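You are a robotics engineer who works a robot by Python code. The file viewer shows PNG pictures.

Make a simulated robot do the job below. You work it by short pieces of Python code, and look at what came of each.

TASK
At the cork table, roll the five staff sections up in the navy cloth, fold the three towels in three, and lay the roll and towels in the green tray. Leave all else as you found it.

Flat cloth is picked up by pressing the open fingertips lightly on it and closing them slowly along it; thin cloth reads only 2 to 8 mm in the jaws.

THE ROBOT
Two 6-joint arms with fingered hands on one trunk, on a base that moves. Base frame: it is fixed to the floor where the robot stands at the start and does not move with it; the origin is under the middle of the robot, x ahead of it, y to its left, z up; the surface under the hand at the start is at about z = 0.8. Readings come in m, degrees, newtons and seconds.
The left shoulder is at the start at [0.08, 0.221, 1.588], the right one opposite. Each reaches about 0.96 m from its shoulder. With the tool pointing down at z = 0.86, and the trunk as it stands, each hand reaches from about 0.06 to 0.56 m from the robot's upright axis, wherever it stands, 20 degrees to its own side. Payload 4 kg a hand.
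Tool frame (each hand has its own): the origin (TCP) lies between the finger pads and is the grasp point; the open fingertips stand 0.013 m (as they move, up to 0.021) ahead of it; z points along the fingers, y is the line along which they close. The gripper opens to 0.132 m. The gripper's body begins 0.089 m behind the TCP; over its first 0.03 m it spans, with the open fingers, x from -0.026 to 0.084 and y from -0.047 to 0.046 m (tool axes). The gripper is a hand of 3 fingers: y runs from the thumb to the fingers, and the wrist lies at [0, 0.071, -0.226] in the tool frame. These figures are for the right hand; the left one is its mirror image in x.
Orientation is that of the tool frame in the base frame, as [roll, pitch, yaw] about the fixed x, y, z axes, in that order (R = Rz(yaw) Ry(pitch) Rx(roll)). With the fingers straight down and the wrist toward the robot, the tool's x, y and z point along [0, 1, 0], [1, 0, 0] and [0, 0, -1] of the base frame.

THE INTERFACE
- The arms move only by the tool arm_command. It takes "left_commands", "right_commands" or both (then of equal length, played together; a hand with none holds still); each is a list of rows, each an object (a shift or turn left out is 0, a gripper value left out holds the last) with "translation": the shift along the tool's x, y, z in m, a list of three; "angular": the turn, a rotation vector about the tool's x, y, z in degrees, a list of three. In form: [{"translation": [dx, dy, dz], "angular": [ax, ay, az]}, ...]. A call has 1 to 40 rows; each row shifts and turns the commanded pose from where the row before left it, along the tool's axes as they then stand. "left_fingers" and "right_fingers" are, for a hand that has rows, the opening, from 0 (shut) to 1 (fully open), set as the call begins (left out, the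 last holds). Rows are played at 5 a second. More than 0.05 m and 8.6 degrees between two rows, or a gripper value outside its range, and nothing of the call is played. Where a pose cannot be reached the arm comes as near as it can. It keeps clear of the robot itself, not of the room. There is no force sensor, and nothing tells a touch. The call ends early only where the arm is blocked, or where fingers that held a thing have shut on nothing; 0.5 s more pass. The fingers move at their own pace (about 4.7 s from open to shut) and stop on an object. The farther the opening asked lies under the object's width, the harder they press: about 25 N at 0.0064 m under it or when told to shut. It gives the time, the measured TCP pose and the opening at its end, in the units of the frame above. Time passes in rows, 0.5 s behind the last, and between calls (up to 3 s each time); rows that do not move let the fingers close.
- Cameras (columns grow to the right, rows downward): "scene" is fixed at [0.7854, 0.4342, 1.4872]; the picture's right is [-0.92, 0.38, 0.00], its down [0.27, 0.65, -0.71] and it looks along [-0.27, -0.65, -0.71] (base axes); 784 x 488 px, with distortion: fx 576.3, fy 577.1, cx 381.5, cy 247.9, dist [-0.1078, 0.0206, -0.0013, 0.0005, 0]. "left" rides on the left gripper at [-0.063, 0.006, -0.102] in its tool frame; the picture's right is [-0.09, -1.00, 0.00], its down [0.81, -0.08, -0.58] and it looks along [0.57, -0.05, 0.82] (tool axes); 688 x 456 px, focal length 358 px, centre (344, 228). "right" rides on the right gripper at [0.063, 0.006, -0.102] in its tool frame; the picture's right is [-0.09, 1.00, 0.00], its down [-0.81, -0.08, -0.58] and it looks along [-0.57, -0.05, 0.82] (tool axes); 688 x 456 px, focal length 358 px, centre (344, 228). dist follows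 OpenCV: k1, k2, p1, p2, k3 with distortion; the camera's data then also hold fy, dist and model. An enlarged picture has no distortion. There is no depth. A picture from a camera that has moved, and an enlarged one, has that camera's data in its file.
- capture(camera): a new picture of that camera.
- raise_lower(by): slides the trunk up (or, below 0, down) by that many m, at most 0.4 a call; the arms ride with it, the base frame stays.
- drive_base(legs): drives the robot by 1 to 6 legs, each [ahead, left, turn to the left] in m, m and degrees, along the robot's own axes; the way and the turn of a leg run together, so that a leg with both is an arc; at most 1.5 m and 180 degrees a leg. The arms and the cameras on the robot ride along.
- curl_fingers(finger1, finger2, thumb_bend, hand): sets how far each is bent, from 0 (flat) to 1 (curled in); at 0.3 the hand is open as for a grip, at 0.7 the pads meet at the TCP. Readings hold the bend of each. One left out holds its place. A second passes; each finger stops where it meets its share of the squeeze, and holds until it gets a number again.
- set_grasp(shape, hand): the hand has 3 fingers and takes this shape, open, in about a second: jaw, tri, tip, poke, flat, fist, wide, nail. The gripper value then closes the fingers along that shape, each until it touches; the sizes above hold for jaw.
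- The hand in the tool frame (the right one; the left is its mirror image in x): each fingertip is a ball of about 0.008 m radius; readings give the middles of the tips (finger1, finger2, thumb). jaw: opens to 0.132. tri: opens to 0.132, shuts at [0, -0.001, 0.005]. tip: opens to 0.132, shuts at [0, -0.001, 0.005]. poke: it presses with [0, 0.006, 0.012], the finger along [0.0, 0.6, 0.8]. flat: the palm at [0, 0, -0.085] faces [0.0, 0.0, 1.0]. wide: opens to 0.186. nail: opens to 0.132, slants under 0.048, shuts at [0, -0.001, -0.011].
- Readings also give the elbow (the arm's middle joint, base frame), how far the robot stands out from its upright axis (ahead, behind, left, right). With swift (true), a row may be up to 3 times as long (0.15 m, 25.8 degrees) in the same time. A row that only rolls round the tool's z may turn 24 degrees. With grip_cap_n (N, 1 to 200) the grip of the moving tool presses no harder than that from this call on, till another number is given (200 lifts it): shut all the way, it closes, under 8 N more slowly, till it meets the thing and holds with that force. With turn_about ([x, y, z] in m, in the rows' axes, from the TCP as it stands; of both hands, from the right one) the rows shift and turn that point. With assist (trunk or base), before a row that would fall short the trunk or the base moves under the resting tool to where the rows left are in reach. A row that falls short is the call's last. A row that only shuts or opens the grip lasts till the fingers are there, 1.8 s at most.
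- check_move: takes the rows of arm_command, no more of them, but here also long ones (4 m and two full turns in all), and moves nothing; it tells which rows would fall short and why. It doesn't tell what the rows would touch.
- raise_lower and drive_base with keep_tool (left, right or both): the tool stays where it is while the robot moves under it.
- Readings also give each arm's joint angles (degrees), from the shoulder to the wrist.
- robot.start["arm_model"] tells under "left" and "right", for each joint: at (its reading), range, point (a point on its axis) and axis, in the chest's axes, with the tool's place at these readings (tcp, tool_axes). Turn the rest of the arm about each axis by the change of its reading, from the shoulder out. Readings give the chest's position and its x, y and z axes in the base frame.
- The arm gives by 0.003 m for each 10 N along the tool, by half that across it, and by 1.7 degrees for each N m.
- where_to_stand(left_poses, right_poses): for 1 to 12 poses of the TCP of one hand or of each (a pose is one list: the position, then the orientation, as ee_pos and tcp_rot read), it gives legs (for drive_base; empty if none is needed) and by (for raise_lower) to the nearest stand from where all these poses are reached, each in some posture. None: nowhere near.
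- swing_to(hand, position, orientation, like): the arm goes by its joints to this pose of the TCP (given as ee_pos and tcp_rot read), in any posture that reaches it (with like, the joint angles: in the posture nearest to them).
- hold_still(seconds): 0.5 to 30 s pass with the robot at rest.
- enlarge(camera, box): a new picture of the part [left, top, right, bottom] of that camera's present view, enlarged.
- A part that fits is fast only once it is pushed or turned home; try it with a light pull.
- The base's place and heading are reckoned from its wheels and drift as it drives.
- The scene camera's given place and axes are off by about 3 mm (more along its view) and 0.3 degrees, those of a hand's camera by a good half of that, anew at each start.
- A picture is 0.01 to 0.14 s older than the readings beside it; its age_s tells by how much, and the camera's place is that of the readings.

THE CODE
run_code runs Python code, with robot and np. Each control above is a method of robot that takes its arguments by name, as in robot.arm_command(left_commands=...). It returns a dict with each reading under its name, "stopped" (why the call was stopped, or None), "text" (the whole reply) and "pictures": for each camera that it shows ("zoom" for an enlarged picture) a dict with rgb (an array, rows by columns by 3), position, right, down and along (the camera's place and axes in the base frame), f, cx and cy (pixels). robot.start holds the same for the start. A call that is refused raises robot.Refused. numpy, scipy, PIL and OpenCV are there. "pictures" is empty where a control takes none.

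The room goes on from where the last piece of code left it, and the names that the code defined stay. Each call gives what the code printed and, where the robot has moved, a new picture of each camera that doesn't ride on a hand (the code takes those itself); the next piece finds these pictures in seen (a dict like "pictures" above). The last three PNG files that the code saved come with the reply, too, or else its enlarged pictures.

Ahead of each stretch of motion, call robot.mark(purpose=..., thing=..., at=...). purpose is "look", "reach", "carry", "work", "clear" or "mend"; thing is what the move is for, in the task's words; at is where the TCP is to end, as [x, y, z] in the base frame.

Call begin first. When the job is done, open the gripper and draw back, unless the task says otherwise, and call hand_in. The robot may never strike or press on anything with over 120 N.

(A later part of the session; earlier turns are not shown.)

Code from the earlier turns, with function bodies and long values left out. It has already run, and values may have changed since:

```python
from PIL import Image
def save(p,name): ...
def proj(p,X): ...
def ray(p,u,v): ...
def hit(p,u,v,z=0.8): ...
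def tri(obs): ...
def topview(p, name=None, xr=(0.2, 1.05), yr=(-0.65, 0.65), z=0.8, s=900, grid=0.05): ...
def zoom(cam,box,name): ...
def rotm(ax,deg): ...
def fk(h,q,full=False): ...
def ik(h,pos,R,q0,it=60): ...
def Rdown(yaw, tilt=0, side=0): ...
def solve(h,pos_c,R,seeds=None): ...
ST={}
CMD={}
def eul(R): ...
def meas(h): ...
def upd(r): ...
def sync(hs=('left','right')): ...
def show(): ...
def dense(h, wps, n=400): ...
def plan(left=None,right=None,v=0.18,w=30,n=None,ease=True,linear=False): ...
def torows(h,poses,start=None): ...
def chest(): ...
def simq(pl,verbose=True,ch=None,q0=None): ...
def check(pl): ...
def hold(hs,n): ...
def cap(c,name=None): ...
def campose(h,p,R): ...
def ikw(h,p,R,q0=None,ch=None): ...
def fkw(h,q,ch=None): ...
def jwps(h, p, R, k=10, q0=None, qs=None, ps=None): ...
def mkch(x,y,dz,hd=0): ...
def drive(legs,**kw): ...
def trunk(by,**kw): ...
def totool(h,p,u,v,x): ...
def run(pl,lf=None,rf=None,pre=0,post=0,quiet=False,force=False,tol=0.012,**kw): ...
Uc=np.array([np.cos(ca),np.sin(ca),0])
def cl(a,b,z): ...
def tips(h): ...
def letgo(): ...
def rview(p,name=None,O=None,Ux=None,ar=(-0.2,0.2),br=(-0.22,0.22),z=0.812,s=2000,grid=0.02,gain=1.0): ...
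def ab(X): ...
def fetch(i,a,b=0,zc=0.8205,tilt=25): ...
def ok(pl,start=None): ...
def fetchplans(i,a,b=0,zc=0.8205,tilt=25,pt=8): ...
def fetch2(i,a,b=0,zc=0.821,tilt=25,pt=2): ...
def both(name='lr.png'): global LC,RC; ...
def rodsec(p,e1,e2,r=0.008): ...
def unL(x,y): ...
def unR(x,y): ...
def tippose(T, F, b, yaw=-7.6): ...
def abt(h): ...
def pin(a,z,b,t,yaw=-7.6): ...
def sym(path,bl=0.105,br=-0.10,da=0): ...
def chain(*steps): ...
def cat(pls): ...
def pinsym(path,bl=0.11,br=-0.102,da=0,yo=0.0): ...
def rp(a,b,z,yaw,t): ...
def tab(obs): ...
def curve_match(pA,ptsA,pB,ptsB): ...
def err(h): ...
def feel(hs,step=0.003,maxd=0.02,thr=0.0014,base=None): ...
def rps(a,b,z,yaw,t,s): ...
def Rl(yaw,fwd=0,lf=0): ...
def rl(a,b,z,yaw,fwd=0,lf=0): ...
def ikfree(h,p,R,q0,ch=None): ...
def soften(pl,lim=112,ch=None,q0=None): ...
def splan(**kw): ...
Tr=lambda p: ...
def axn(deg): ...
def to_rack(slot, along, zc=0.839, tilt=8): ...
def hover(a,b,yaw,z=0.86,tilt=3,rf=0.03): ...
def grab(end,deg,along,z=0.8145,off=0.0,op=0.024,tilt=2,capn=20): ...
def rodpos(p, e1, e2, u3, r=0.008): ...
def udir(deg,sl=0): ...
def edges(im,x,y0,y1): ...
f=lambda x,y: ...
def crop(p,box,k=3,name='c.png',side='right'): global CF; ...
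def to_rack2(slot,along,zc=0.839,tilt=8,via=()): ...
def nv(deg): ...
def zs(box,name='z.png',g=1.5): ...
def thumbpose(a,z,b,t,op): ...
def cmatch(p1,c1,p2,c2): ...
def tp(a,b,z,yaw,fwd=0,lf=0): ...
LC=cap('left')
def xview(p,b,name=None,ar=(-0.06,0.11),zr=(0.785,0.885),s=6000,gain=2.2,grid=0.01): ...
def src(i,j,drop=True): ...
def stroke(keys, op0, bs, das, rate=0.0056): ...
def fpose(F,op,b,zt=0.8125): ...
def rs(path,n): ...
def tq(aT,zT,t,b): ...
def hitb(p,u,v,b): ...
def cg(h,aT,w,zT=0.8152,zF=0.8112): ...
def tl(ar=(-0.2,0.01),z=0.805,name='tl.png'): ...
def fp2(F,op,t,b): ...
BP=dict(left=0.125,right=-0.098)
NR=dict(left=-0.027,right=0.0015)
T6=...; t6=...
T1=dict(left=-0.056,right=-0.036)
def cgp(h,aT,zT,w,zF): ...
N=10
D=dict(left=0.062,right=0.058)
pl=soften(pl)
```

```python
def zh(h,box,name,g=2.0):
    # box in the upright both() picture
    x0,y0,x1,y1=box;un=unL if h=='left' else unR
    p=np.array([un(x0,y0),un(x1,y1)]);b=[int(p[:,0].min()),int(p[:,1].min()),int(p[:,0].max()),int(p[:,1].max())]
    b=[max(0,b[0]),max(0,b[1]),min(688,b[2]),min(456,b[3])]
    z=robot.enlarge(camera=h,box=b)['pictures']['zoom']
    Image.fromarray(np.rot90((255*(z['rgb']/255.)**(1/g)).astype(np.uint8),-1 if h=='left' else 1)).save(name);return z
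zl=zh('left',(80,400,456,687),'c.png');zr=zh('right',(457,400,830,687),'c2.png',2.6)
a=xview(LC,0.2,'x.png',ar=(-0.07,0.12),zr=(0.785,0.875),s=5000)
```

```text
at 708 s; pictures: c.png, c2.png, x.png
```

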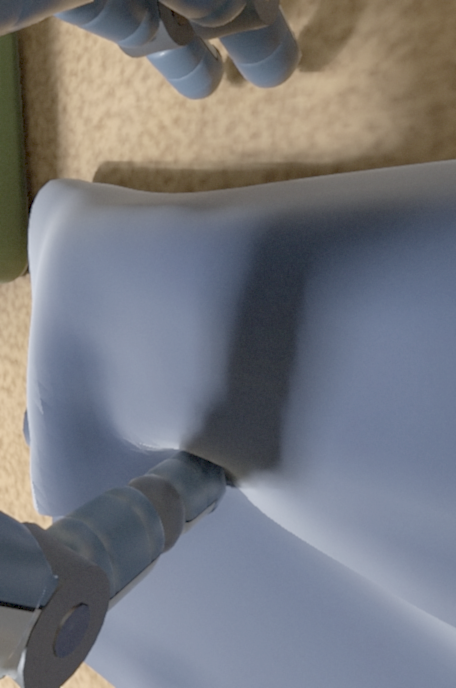

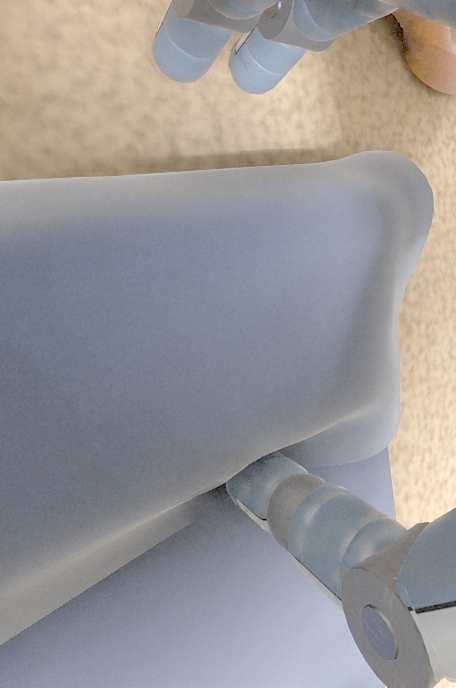

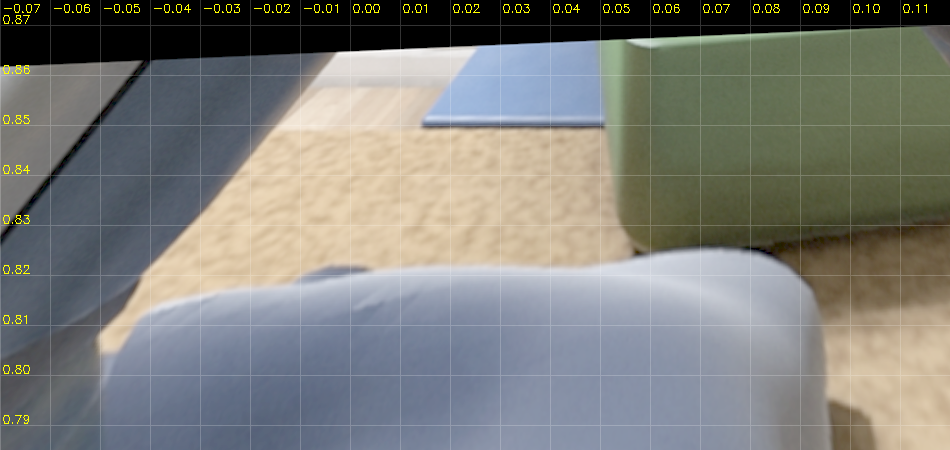

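```python
bL=0.14
K=[((-0.052,0.8112),(0.010,0.830)),((-0.060,0.8112),(0.03,0.8335)),((-0.067,0.8112),(0.05,0.839)),((-0.072,0.8112),(0.064,0.848))]
o0=tippose(*K[0],0)[1];print(o0)
robot.mark(purpose='mend',thing='navy cloth',at=cl(-0.02,bL,0.825).tolist())
pl=splan(left=[tippose((-0.006,0.828),(0.105,0.85),0.126)[0],tippose((-0.035,0.838),(0.06,0.872),0.133)[0],tippose((-0.053,0.83),(0.02,0.855),bL)[0],tippose(*K[0],bL)[0]],n=12);print(ok(pl))
run(pl,lf=o0,quiet=True);print(ST['left_width'],abt('left'),err('left'));LC=cap('left');A_=np.rot90(LC['rgb'],-1)
Kk=np.array([list(T)+list(F) for T,F in K]);ops=np.linalg.norm(Kk[:,2:]-Kk[:,:2],axis=1)-0.016
w=ST['left_width'];n=int(np.ceil((ops[-1]-w)/0.0056));rows=[]
for x in np.linspace(w,ops[-1],n+1)[1:]:
    k=[np.interp(x,ops,Kk[:,i]) for i in range(4)];rows.append(tippose(k[:2],k[2:],bL)[0])
pl={'left':rows};print(ok(pl),ops)
run(pl,lf=ops[-1],quiet=True);print(ST['left_width'],abt('left'),err('left'));LC=cap('left');Image.fromarray(np.hstack([A_,np.rot90(LC['rgb'],-1)])).save('a.png')
both();tl((-0.13,0.16),z=0.81);zs([330,270,610,488],'z.png',1.8)
```

```text
0.048787653144715754
OK
STOPPED stopped in row 9 (left hand): the held thing left the tool; the commanded pose is now the measured one
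time_s: 709.9
left_ee_pos: [0.512, 0.2951, 0.8553]
left_tcp_rot: [160.6, 0.2, 82.4]
left_width: 0.0481
left_shape: jaw
left_bend: [0.55, 0.55, 0.56]
left_fingertips: [[-0.0119, 0.0321, 0.0047], [0.0129, 0.0315, 0.0048], [0.0, -0.0329, 0.0038]]
left_joint angles: [-7.6, -18.4, 0.0, 98.1, 0.1, -100.3, -0.2]
left_elbow: [0.176, 0.339, 1.191]
right_ee_pos: [0.5683, 0.052, 0.8228]
right_tcp_rot: [179.7, 0.2, 82.5]
right_width: 0.1015
right_shape: jaw
right_bend: [0.39, 0.39, 0.39]
right_fingertips: [[0.0123, 0.0588, 0.0051], [-0.012, 0.0593, 0.0047], [0.0002, -0.0604, 0.0041]]
right_joint angles: [
0.0481 [[0.0262, 0.1247, 0.8616], [0.0257, 0.1495, 0.8612], [-0.0354, 0.1365, 0.8408]] [0. 0. 0.]
OK [0.049 0.077 0.104 0.125]
0.1224 [[0.0608, 0.128, 0.8451], [0.0598, 0.1519, 0.8452], [-0.0725, 0.1395, 0.8122]] [0. 0. 0.]
at 713 s; pictures: scene, lr.png, tl.png, z.png
```

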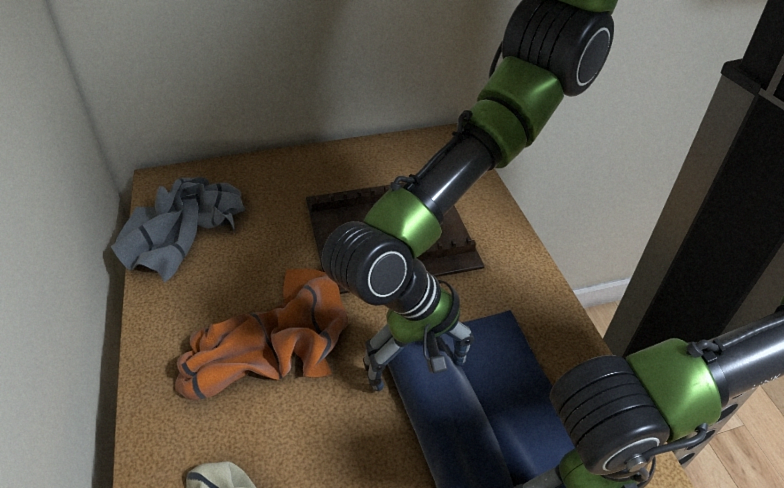

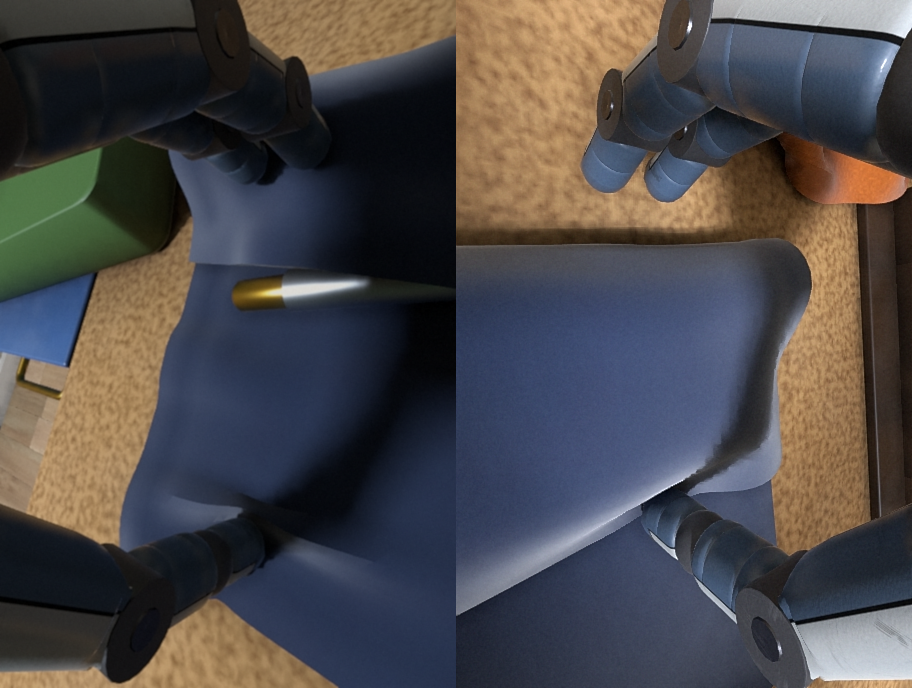

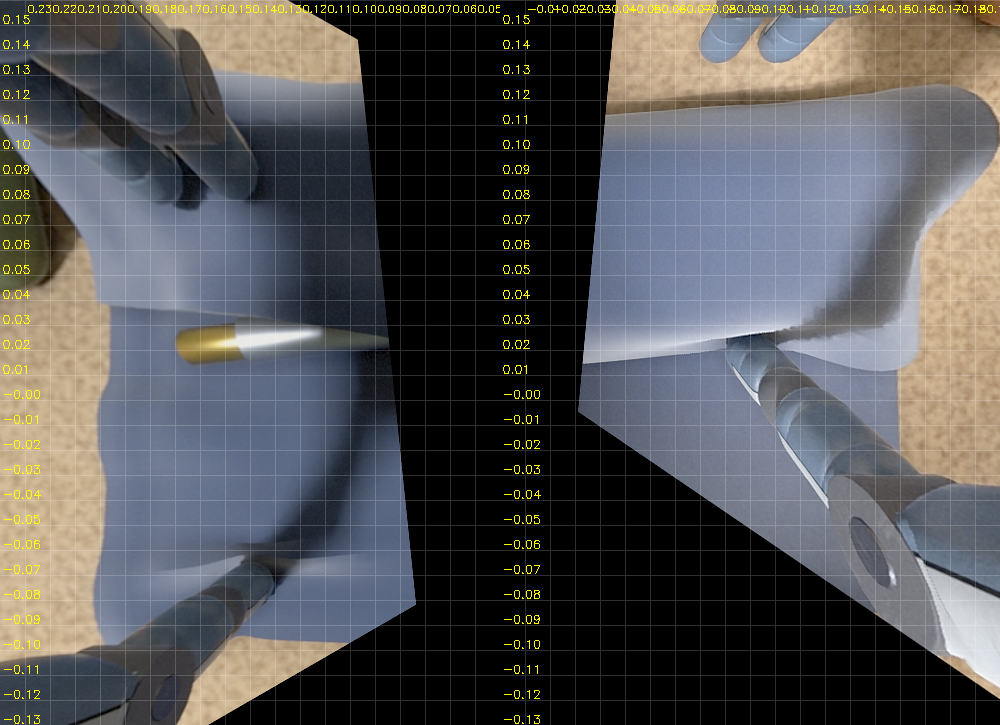

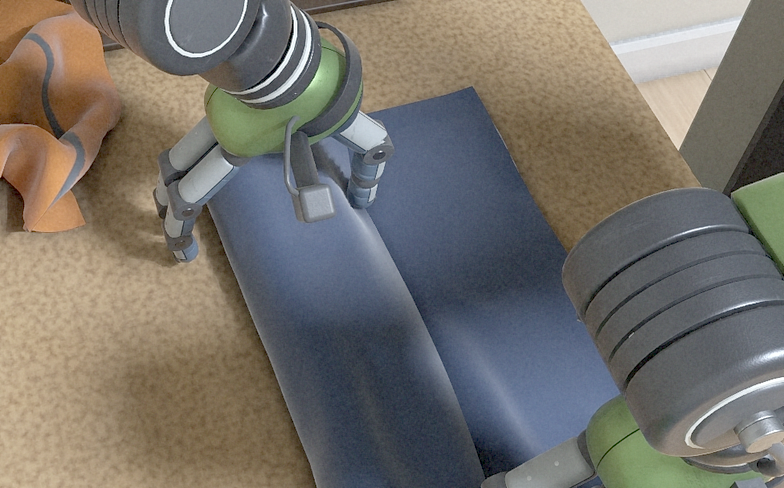

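```python
p,R=CMD['left']
pl=cat(chain(dict(left=[(p-Uc*0.018,R)],n=3),dict(left=[tippose((-0.088,0.828),(0.046,0.864),bL)[0],tippose((-0.05,0.84),(0.088,0.868),0.137)[0],tippose((-0.012,0.838),(0.126,0.858),0.134)[0]],n=8)))
pl=soften(pl);print(ok(pl))
run(pl,quiet=True);print(ST['left_width'],abt('left'),err('left'));both();tl((-0.13,0.16),z=0.815);zs([330,270,610,488],'z.png',1.8)
```

```text
OK
0.126 [[0.1271, 0.1219, 0.8564], [0.1266, 0.146, 0.8559], [-0.013, 0.1333, 0.8379]] [ 0. -0. -0.]
at 716 s; pictures: scene, lr.png, tl.png, z.png
```

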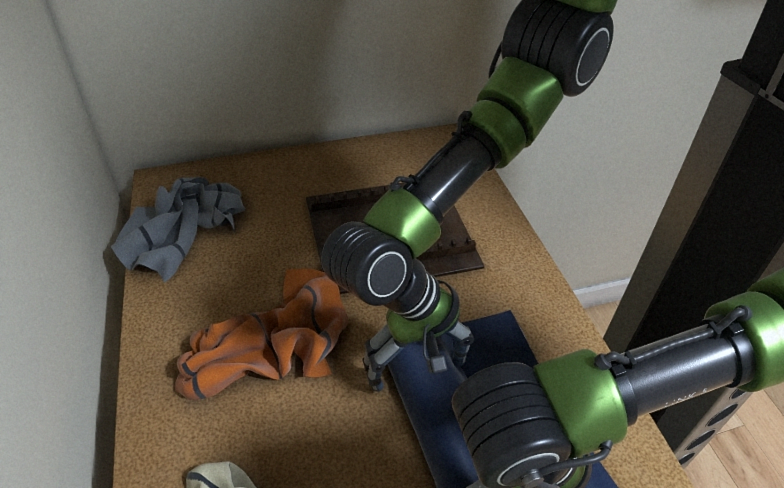

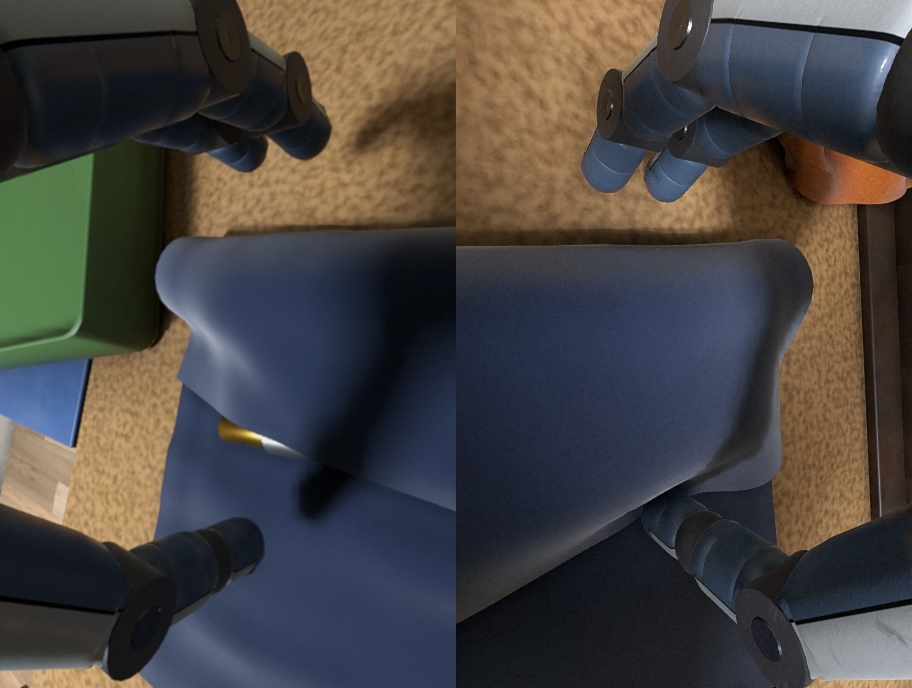

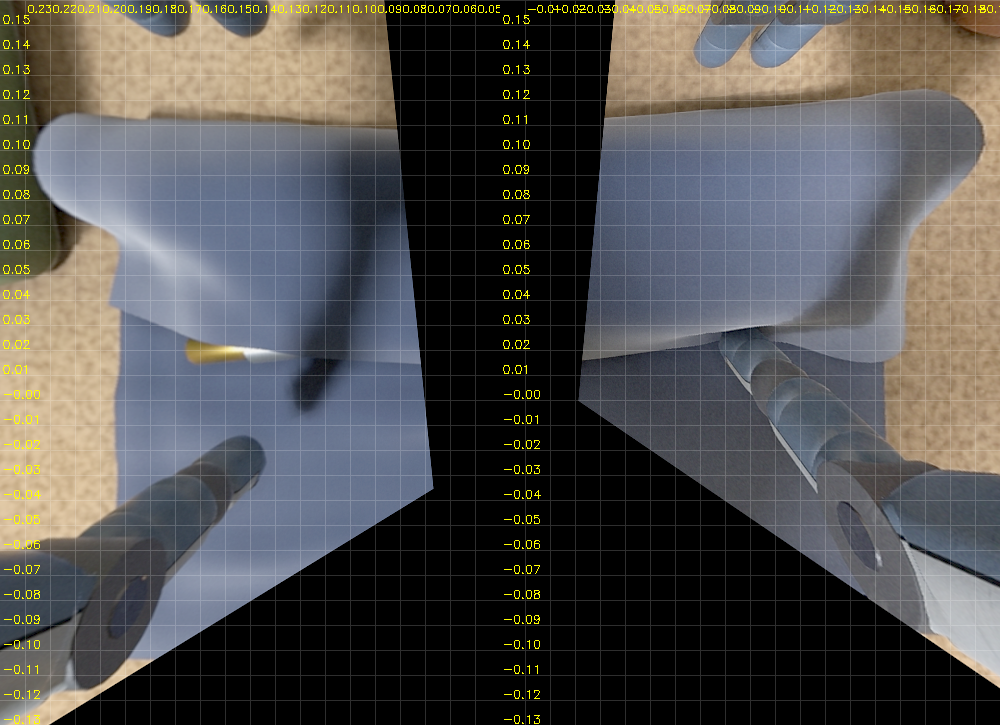

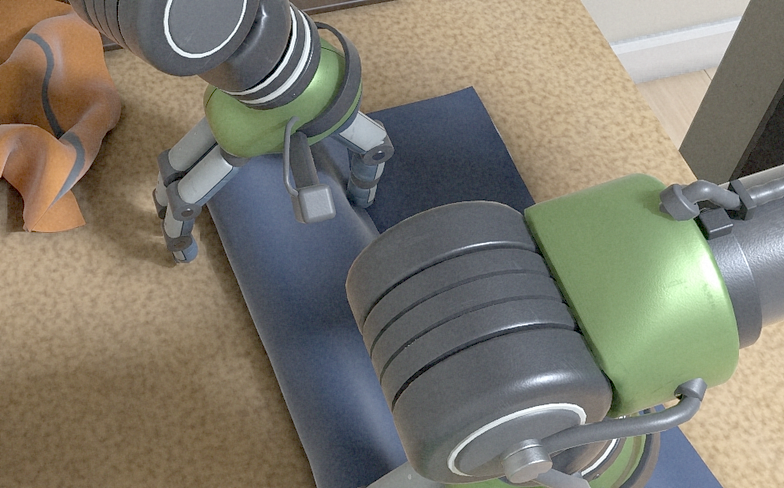

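```python
BP=dict(left=0.122,right=-0.098)
pl=splan(left=[cgp('left',-0.006,0.826,0.118,0.835),cgp('left',0.002,0.8152,0.11,0.8145),cgp('left',0.012,0.815,0.101,0.8135)],n=6);print(ok(pl))
robot.mark(purpose='work',thing='navy cloth and staff sections',at=cl(0.085,0.122,0.818).tolist())
run(pl,lf=0.101,quiet=True);print(ST['left_width'],abt('left'),err('left'))
KL=[((0.012,0.815),(0.129,0.8135)),((0.027,0.815),(0.119,0.8125)),((0.051,0.815),(0.117,0.812))]
KR=[((0.021,0.8172),(0.138,0.816)),((0.031,0.817),(0.124,0.8125)),((0.056,0.8165),(0.122,0.812))]
a,_=stroke(KL,0.101,{'left':BP['left']},{'left':0});b,oe=stroke(KR,0.101,{'right':BP['right']},{'right':0})
n=min(len(a['left']),len(b['right']));pl=soften({'left':a['left'][-n:],'right':b['right'][-n:]});print(ok(pl),n)
run(pl,lf=0.05,rf=0.05,grip_cap_n=10,post=1,quiet=True);print(ST['left_width'],ST['right_width'],abt('left'),abt('right'),err('left'),err('right'));both();tl((-0.11,0.16),z=0.815);zs([330,270,610,488],'z.png',1.8)
```

```text
OK
0.1001 [[0.1288, 0.1106, 0.8127], [0.1294, 0.1334, 0.8126], [0.0111, 0.122, 0.8156]] [ 0.  0. -0.]
OK 10
0.0644 0.0777 [[0.121, 0.1096, 0.8106], [0.1208, 0.1343, 0.8108], [0.0376, 0.1225, 0.816]] [[0.1341, -0.0849, 0.8125], [0.1358, -0.1086, 0.8122], [0.0394, -0.0965, 0.8196]] [-0.     0.    -0.001] [0.    0.001 0.002]
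at 720 s; pictures: scene, lr.png, tl.png, z.png
```

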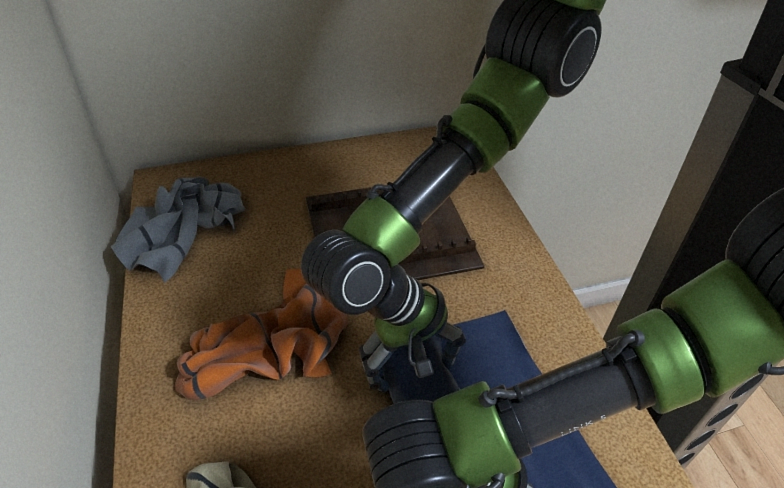

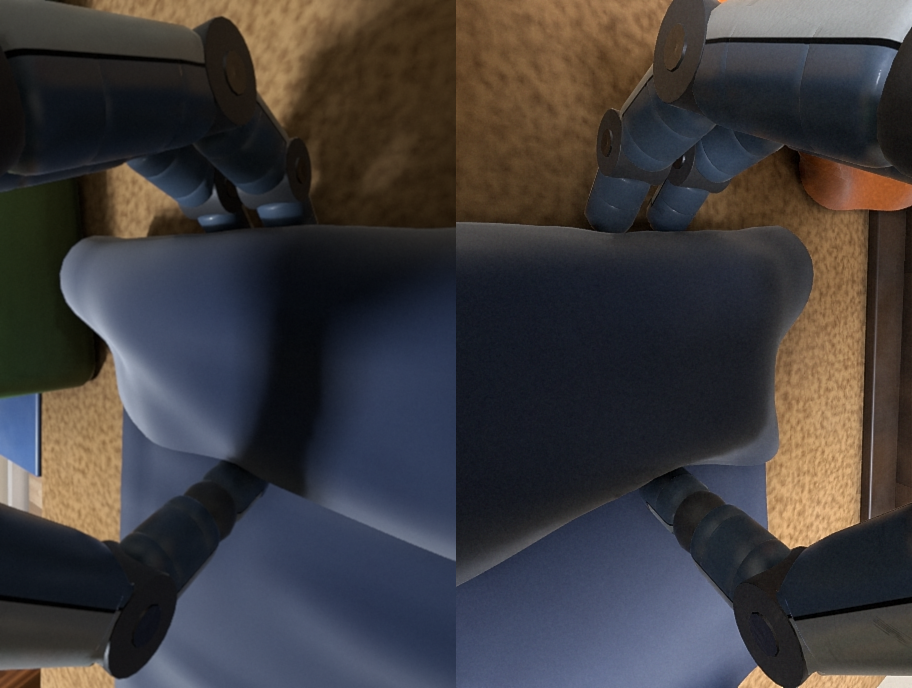

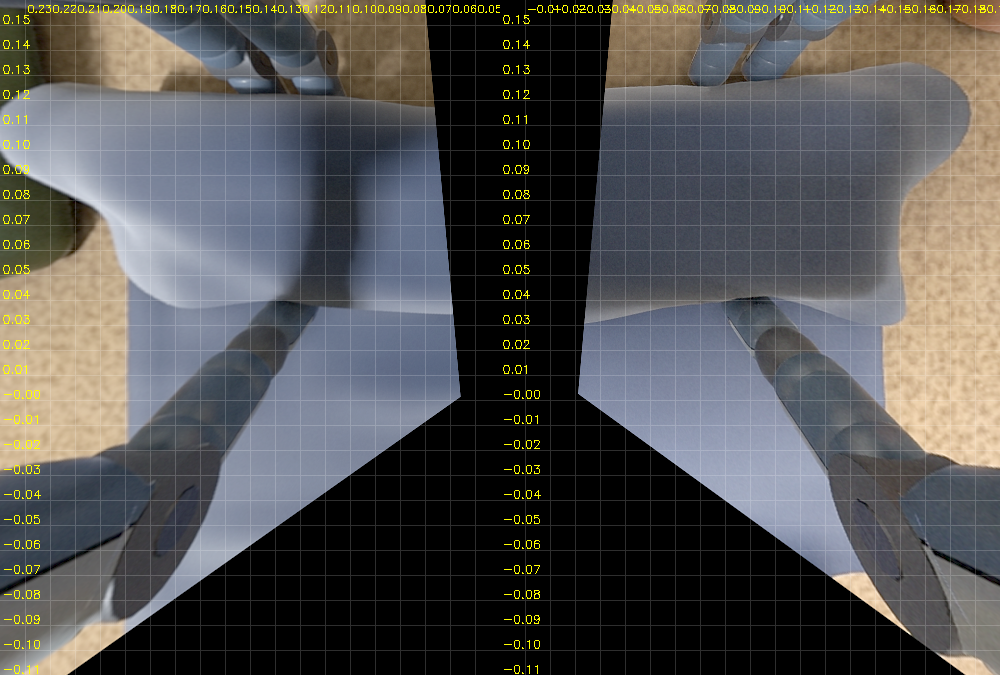

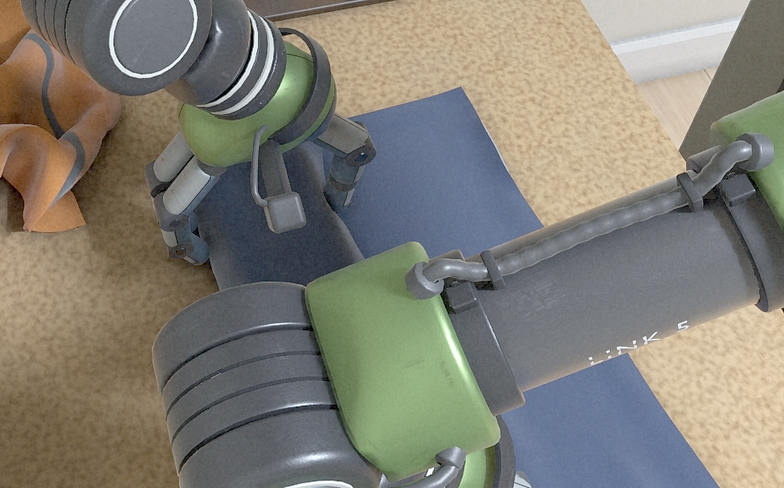

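```python
def rotT(h,aT,zT,w,t):
    d=w+0.016;return tippose((aT,zT),(aT+d*np.cos(np.radians(t)),zT+d*np.sin(np.radians(t))),BP[h])[0]
pl={'left':[rotT('left',0.0385-0.0006*k,0.8152,0.064-0.0008*k,-3.5+4.8*k) for k in range(1,7)],'right':[rotT('right',0.041-0.0006*k,0.8175-0.0003*k,0.077-0.0016*k,-3.5+4.8*k) for k in range(1,7)]}
print(ok(pl))
run(pl,lf=0,rf=0,grip_cap_n=12,quiet=True);print(ST['left_width'],ST['right_width'],abt('left'),abt('right'),err('left'),err('right'));both();zs([330,270,610,488],'z.png',1.8)
```

```text
OK
0.0336 0.0298 [[0.0865, 0.1098, 0.8407], [0.0857, 0.1335, 0.8404], [0.0442, 0.1205, 0.8221]] [[0.0945, -0.0838, 0.845], [0.0943, -0.1097, 0.8454], [0.0585, -0.0965, 0.8307]] [-0. -0.  0.] [0.002 0.001 0.002]
at 722 s; pictures: scene, lr.png, z.png
```

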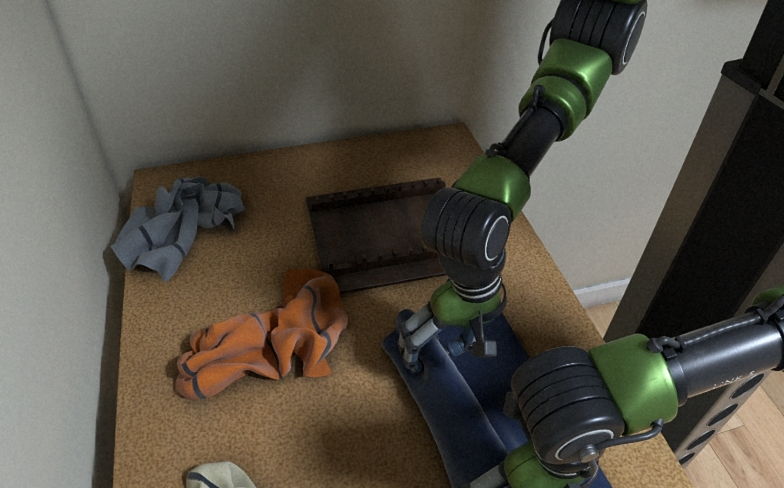

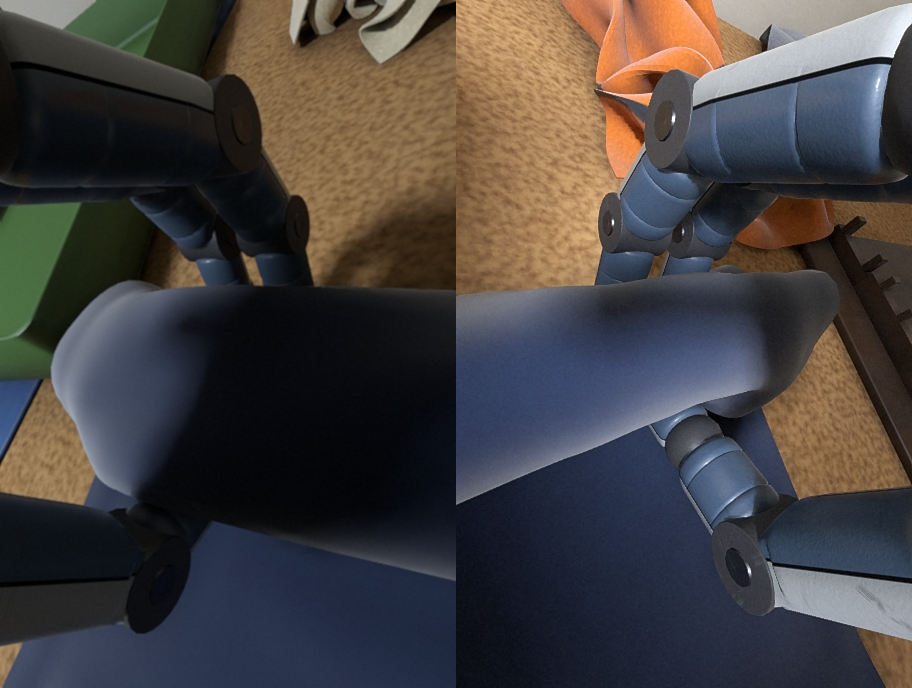

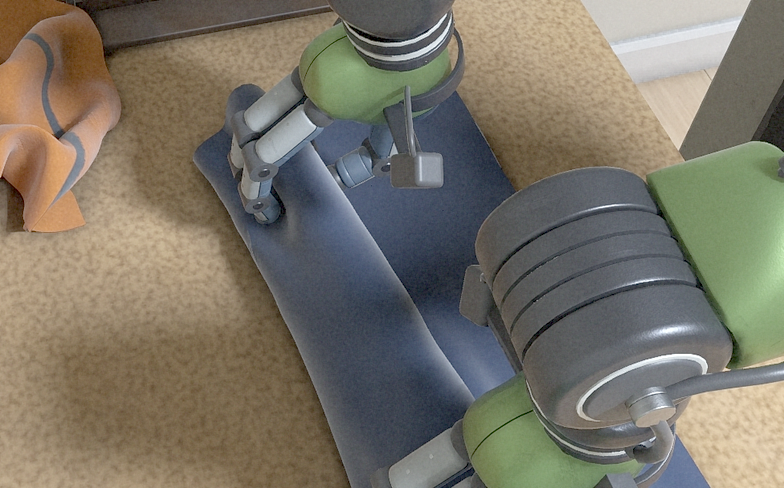

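```python
T0={h:ab(tips(h)[2]) for h in BP};F0={h:ab(tips(h)[:2].mean(0)) for h in BP};w0={h:ST[h+'_width'] for h in BP}
TE=dict(left=(0.042,0.8155),right=(0.046,0.817));N=11;oe=0.088;pl={}
for h in BP:
    t0=np.degrees(np.arctan2(F0[h][2]-T0[h][2],F0[h][0]-T0[h][0]));rows=[]
    for k in range(1,N+1):
        s=k/N;w=min(oe,w0[h]+0.0056*k);e=min(1,k/5)
        rows.append(rotT(h,T0[h][0]+(TE[h][0]-T0[h][0])*e,T0[h][2]+(TE[h][1]-T0[h][2])*e,w,t0+(2-t0)*s))
    pl[h]=rows
pl=soften(pl);print(ok(pl))
robot.mark(purpose='mend',thing='navy cloth and staff sections',at=pl['left'][-1][0].tolist())
run(pl,lf=oe,rf=oe,quiet=True);print(ST['left_width'],ST['right_width'],abt('left'),abt('right'),err('left'),err('right'));both();tl((-0.11,0.16),z=0.815);zs([330,270,610,488],'z.png',1.8)
```

```text
OK
0.0864 0.0882 [[0.1461, 0.1102, 0.8182], [0.1466, 0.1342, 0.8178], [0.0424, 0.1217, 0.8168]] [[0.1505, -0.0845, 0.8217], [0.1497, -0.1085, 0.8206], [0.0463, -0.0982, 0.8191]] [0. 0. 0.] [0.001 0.001 0.001]
at 727 s; pictures: scene, lr.png, tl.png, z.png
```

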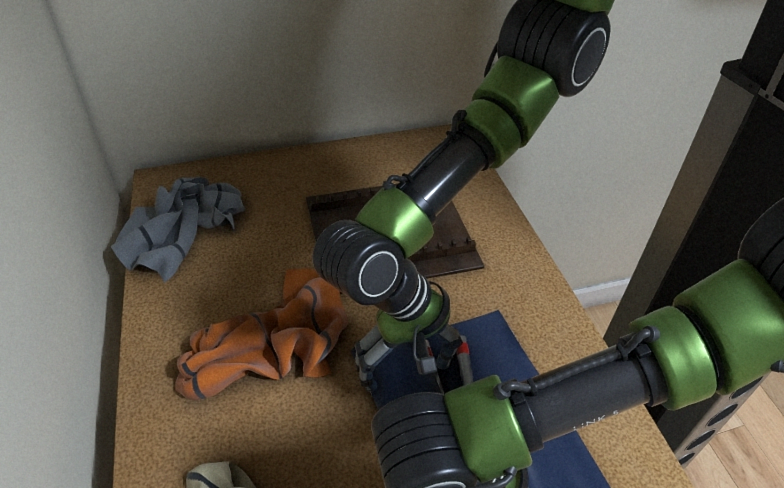

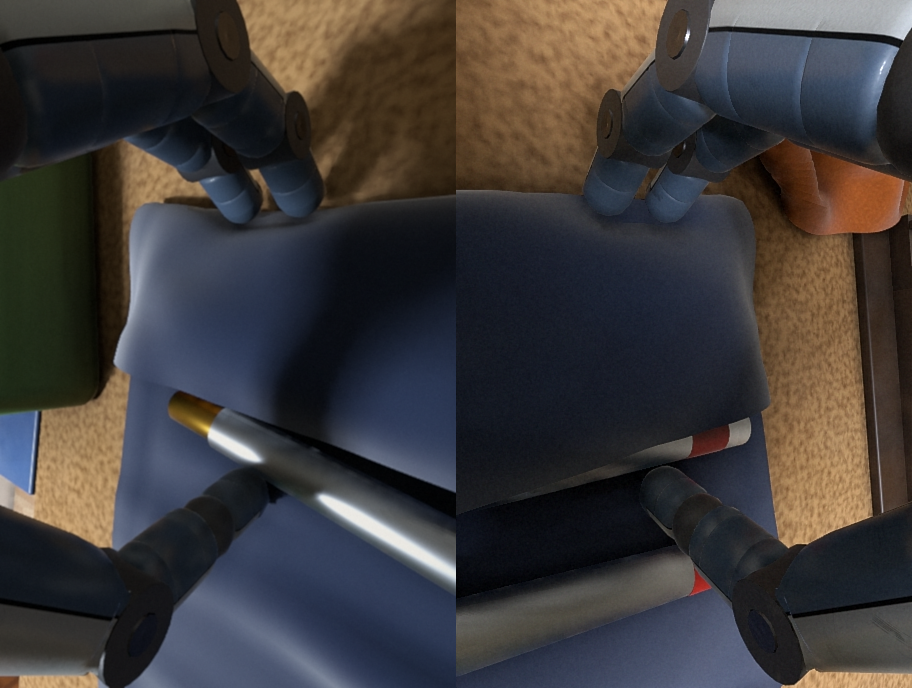

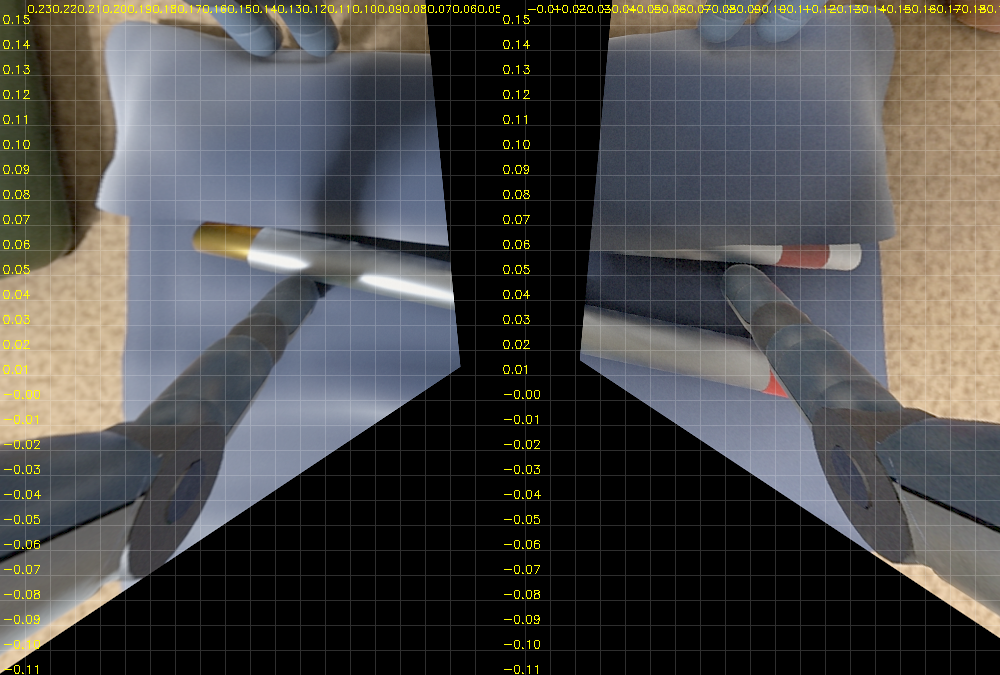

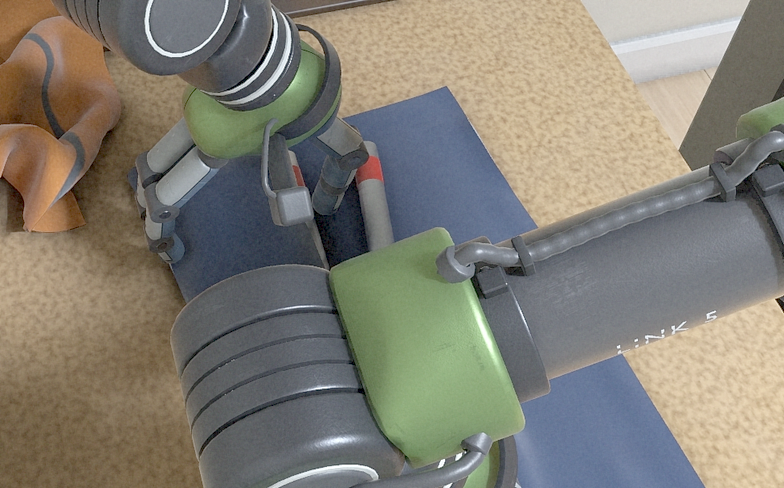

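```python
robot.mark(purpose='mend',thing='staff section',at=cl(0.08,-0.098,0.83).tolist())
pl=splan(right=[rotT('right',0.044,0.84,0.088,8),rotT('right',0.015,0.846,0.088,13),rotT('right',-0.012,0.835,0.088,15),rotT('right',-0.010,0.815,0.088,17),rotT('right',0.008,0.8146,0.088,16),rotT('right',0.024,0.8146,0.088,15)],v=0.07);print(ok(pl))
run(pl,quiet=True);print(abt('right'),err('right'));both();tl((-0.11,0.16),z=0.815);zh('right',(457,300,830,600),'c2.png',2.4)
```

```text
OK
[[0.1255, -0.0848, 0.8419], [0.125, -0.1088, 0.8406], [0.0243, -0.0978, 0.8163]] [0.001 0.001 0.001]
at 730 s; pictures: scene, lr.png, tl.png, c2.png
```

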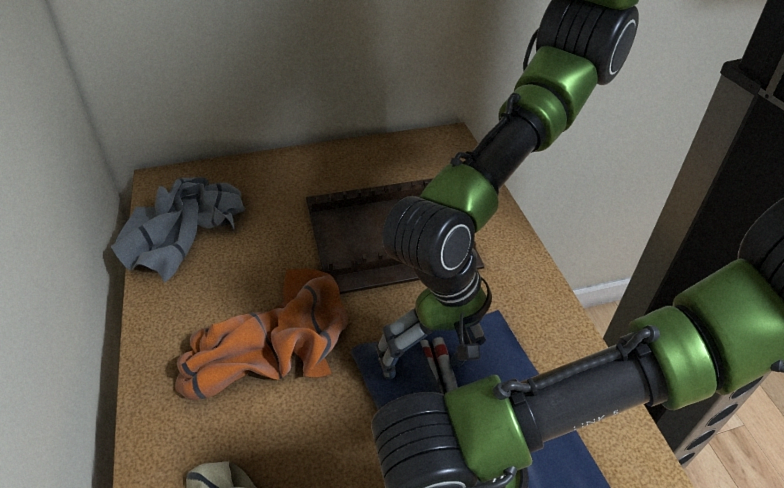

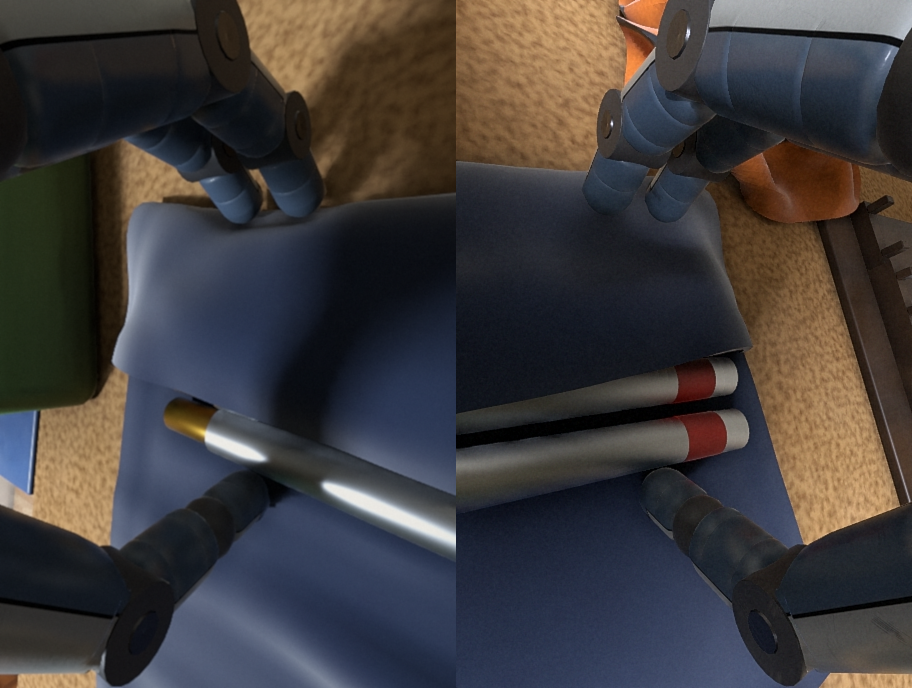

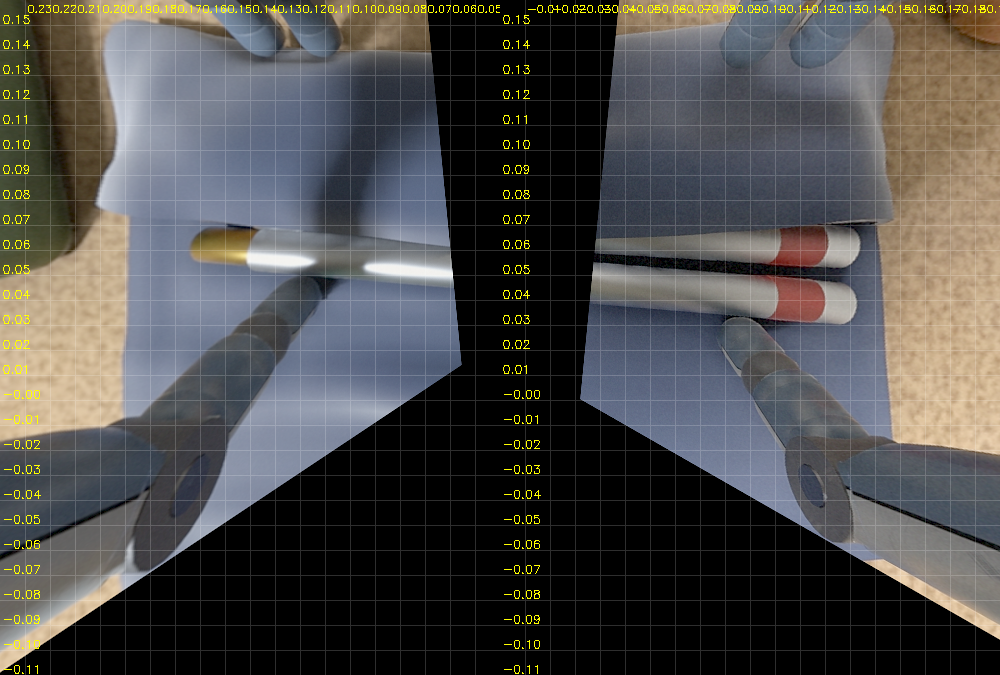

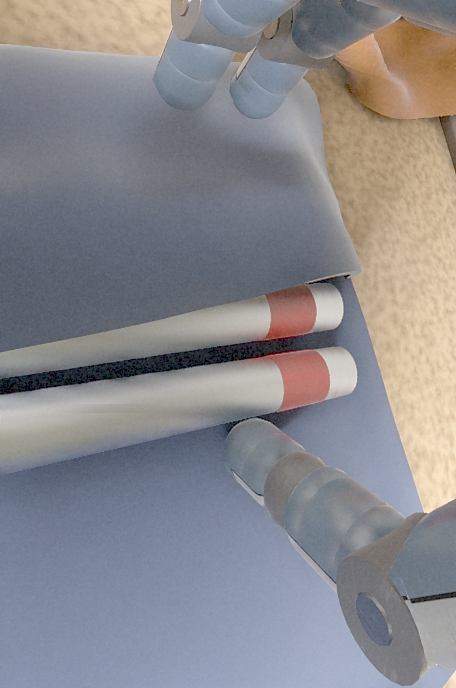

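```python
pl=splan(right=[rotT('right',0.026,0.8146,0.1,9),rotT('right',0.028,0.8146,0.112,2),rotT('right',0.029,0.8146,0.112,-0.8)],left=[rotT('left',0.042,0.8152,0.093,0),rotT('left',0.042,0.815,0.096,-0.5),rotT('left',0.042,0.815,0.096,-0.8)],n=6);print(ok(pl))
run(pl,lf=0.096,rf=0.112,quiet=True);print(ST['left_width'],ST['right_width'],abt('left'),abt('right'))
KL=[((0.042,0.815),(0.154,0.8135)),((0.046,0.8146),(0.143,0.8135)),((0.058,0.8142),(0.134,0.8215))]
KR=[((0.029,0.8146),(0.157,0.8128)),((0.040,0.8146),(0.151,0.8135)),((0.062,0.8142),(0.143,0.8215))]
a,oa=stroke(KL,0.096,{'left':BP['left']},{'left':0},rate=0.0045);b,ob=stroke(KR,0.112,{'right':BP['right']},{'right':0})
n=max(len(a['left']),len(b['right']));pad=lambda L:L+[L[-1]]*(n-len(L))
pl=soften({'left':pad(a['left']),'right':pad(b['right'])});print(ok(pl),n,oa,ob)
robot.mark(purpose='work',thing='navy cloth and staff sections',at=pl['left'][-1][0].tolist())
run(pl,lf=oa,rf=ob,grip_cap_n=8,quiet=True);print(ST['left_width'],ST['right_width'],abt('left'),abt('right'),err('left'),err('right'));both();tl((-0.11,0.16),z=0.815);zs([330,270,610,488],'z.png',1.8)
```

```text
OK
0.0963 0.1129 [[0.1547, 0.1105, 0.8112], [0.1537, 0.135, 0.8113], [0.0409, 0.1221, 0.8144]] [[0.1568, -0.0852, 0.8134], [0.1585, -0.1096, 0.8119], [0.0289, -0.0981, 0.8158]]
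OK 9 0.06034978716407795 0.06532828536247397
0.0671 0.0669 [[0.138, 0.1098, 0.8211], [0.1384, 0.1347, 0.821], [0.0534, 0.1211, 0.8151]] [[0.1428, -0.084, 0.8217], [0.1423, -0.1086, 0.8219], [0.0597, -0.0977, 0.8154]] [ 0.001 -0.     0.   ] [0.002 0.001 0.001]
at 735 s; pictures: scene, lr.png, tl.png, z.png
```

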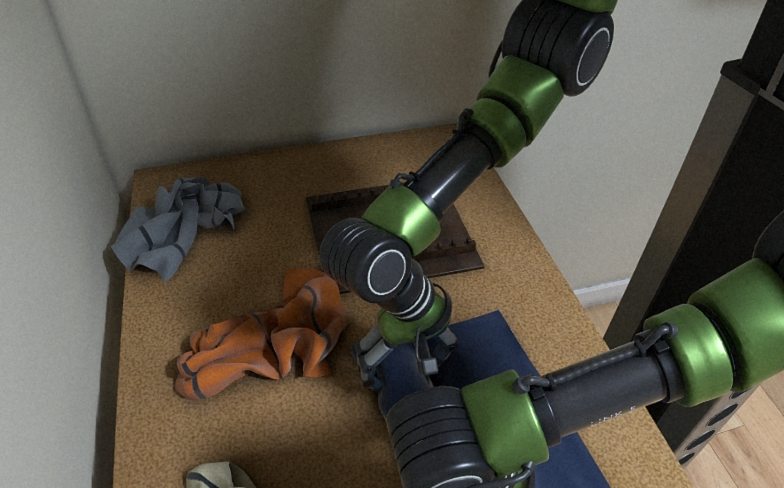

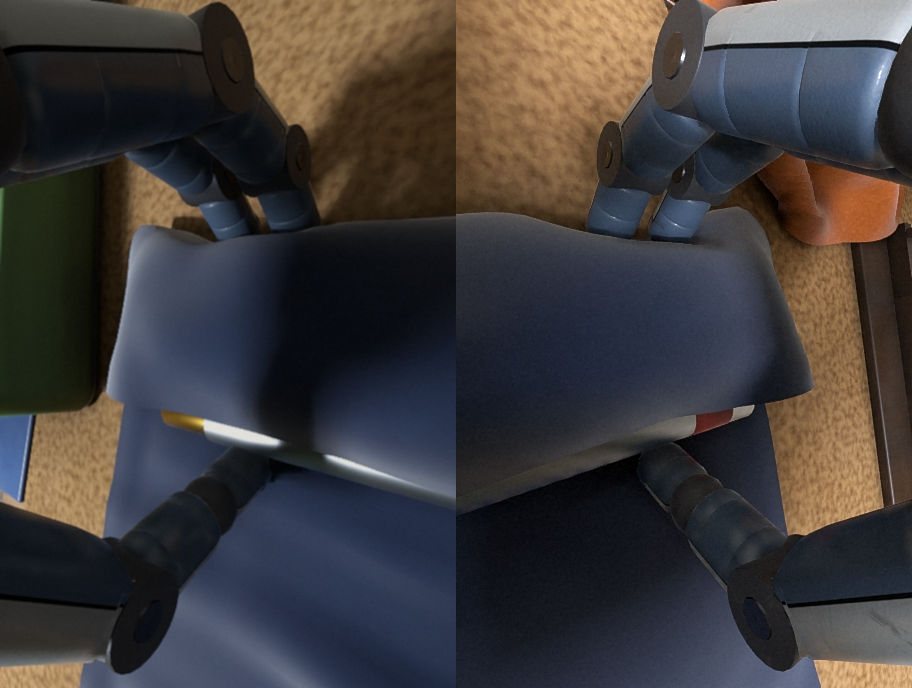

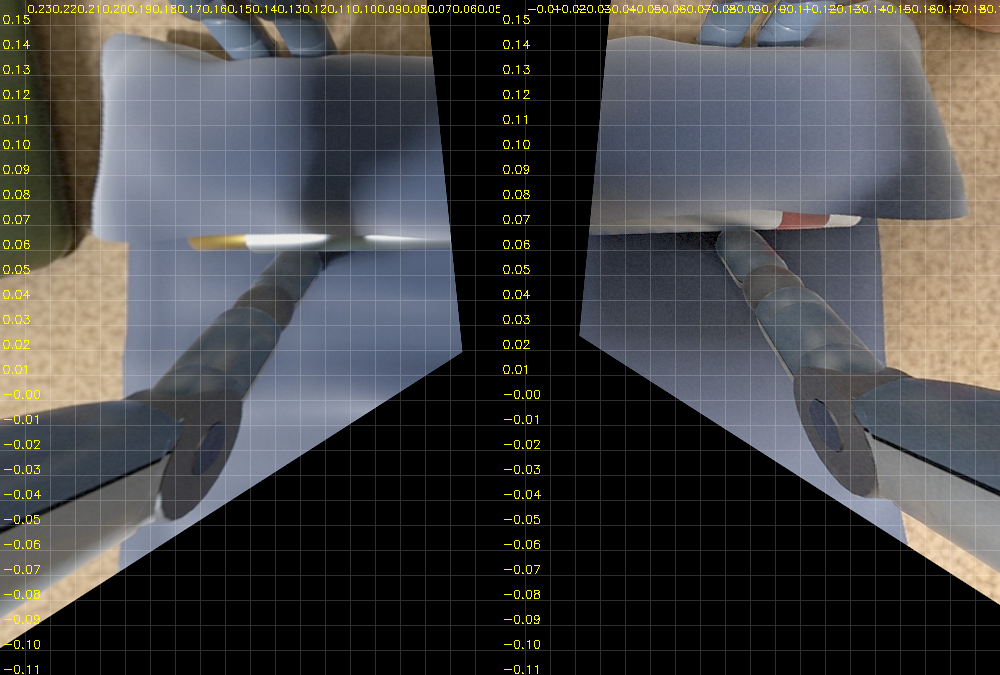

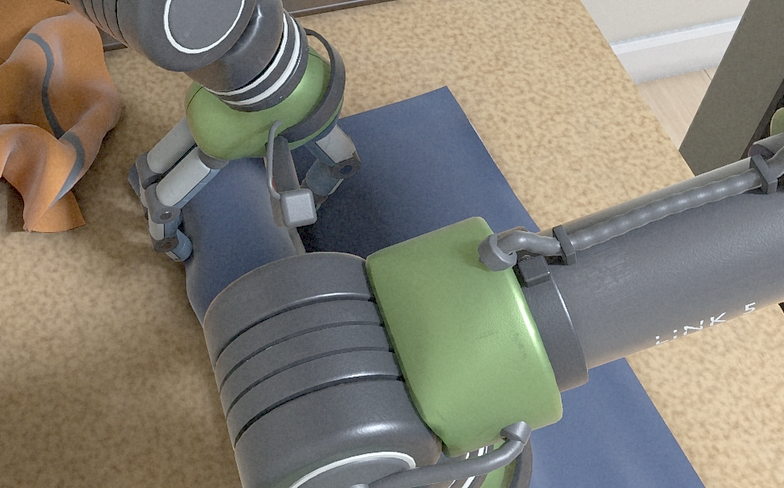

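```python
FL=rs([(0.138,0.821),(0.140,0.827),(0.133,0.838),(0.121,0.8455),(0.105,0.847)],8)
FR=rs([(0.1425,0.822),(0.145,0.828),(0.139,0.841),(0.127,0.851),(0.112,0.8535)],8)
oo=np.minimum(0.067+0.0056*np.arange(1,9),0.078)
pl=dict(left=[fpose(F,x,BP['left'],0.815) for F,x in zip(FL,oo)],right=[fpose(F,x,BP['right'],0.8155) for F,x in zip(FR,oo)]);print(ok(pl))
run(pl,lf=0.078,rf=0.078,quiet=True);print(ST['left_width'],ST['right_width'],abt('left'),abt('right'),err('left'),err('right'));both();tl((-0.11,0.16),z=0.815);zs([330,270,610,488],'z.png',1.8)
```

```text
OK
0.0781 0.0788 [[0.1052, 0.1096, 0.8458], [0.1049, 0.1348, 0.8459], [0.0154, 0.1212, 0.8147]] [[0.1138, -0.0851, 0.8538], [0.1133, -0.1095, 0.8546], [0.0267, -0.0961, 0.8163]] [-0.    -0.    -0.001] [0.002 0.001 0.001]
at 740 s; pictures: scene, lr.png, tl.png, z.png
```

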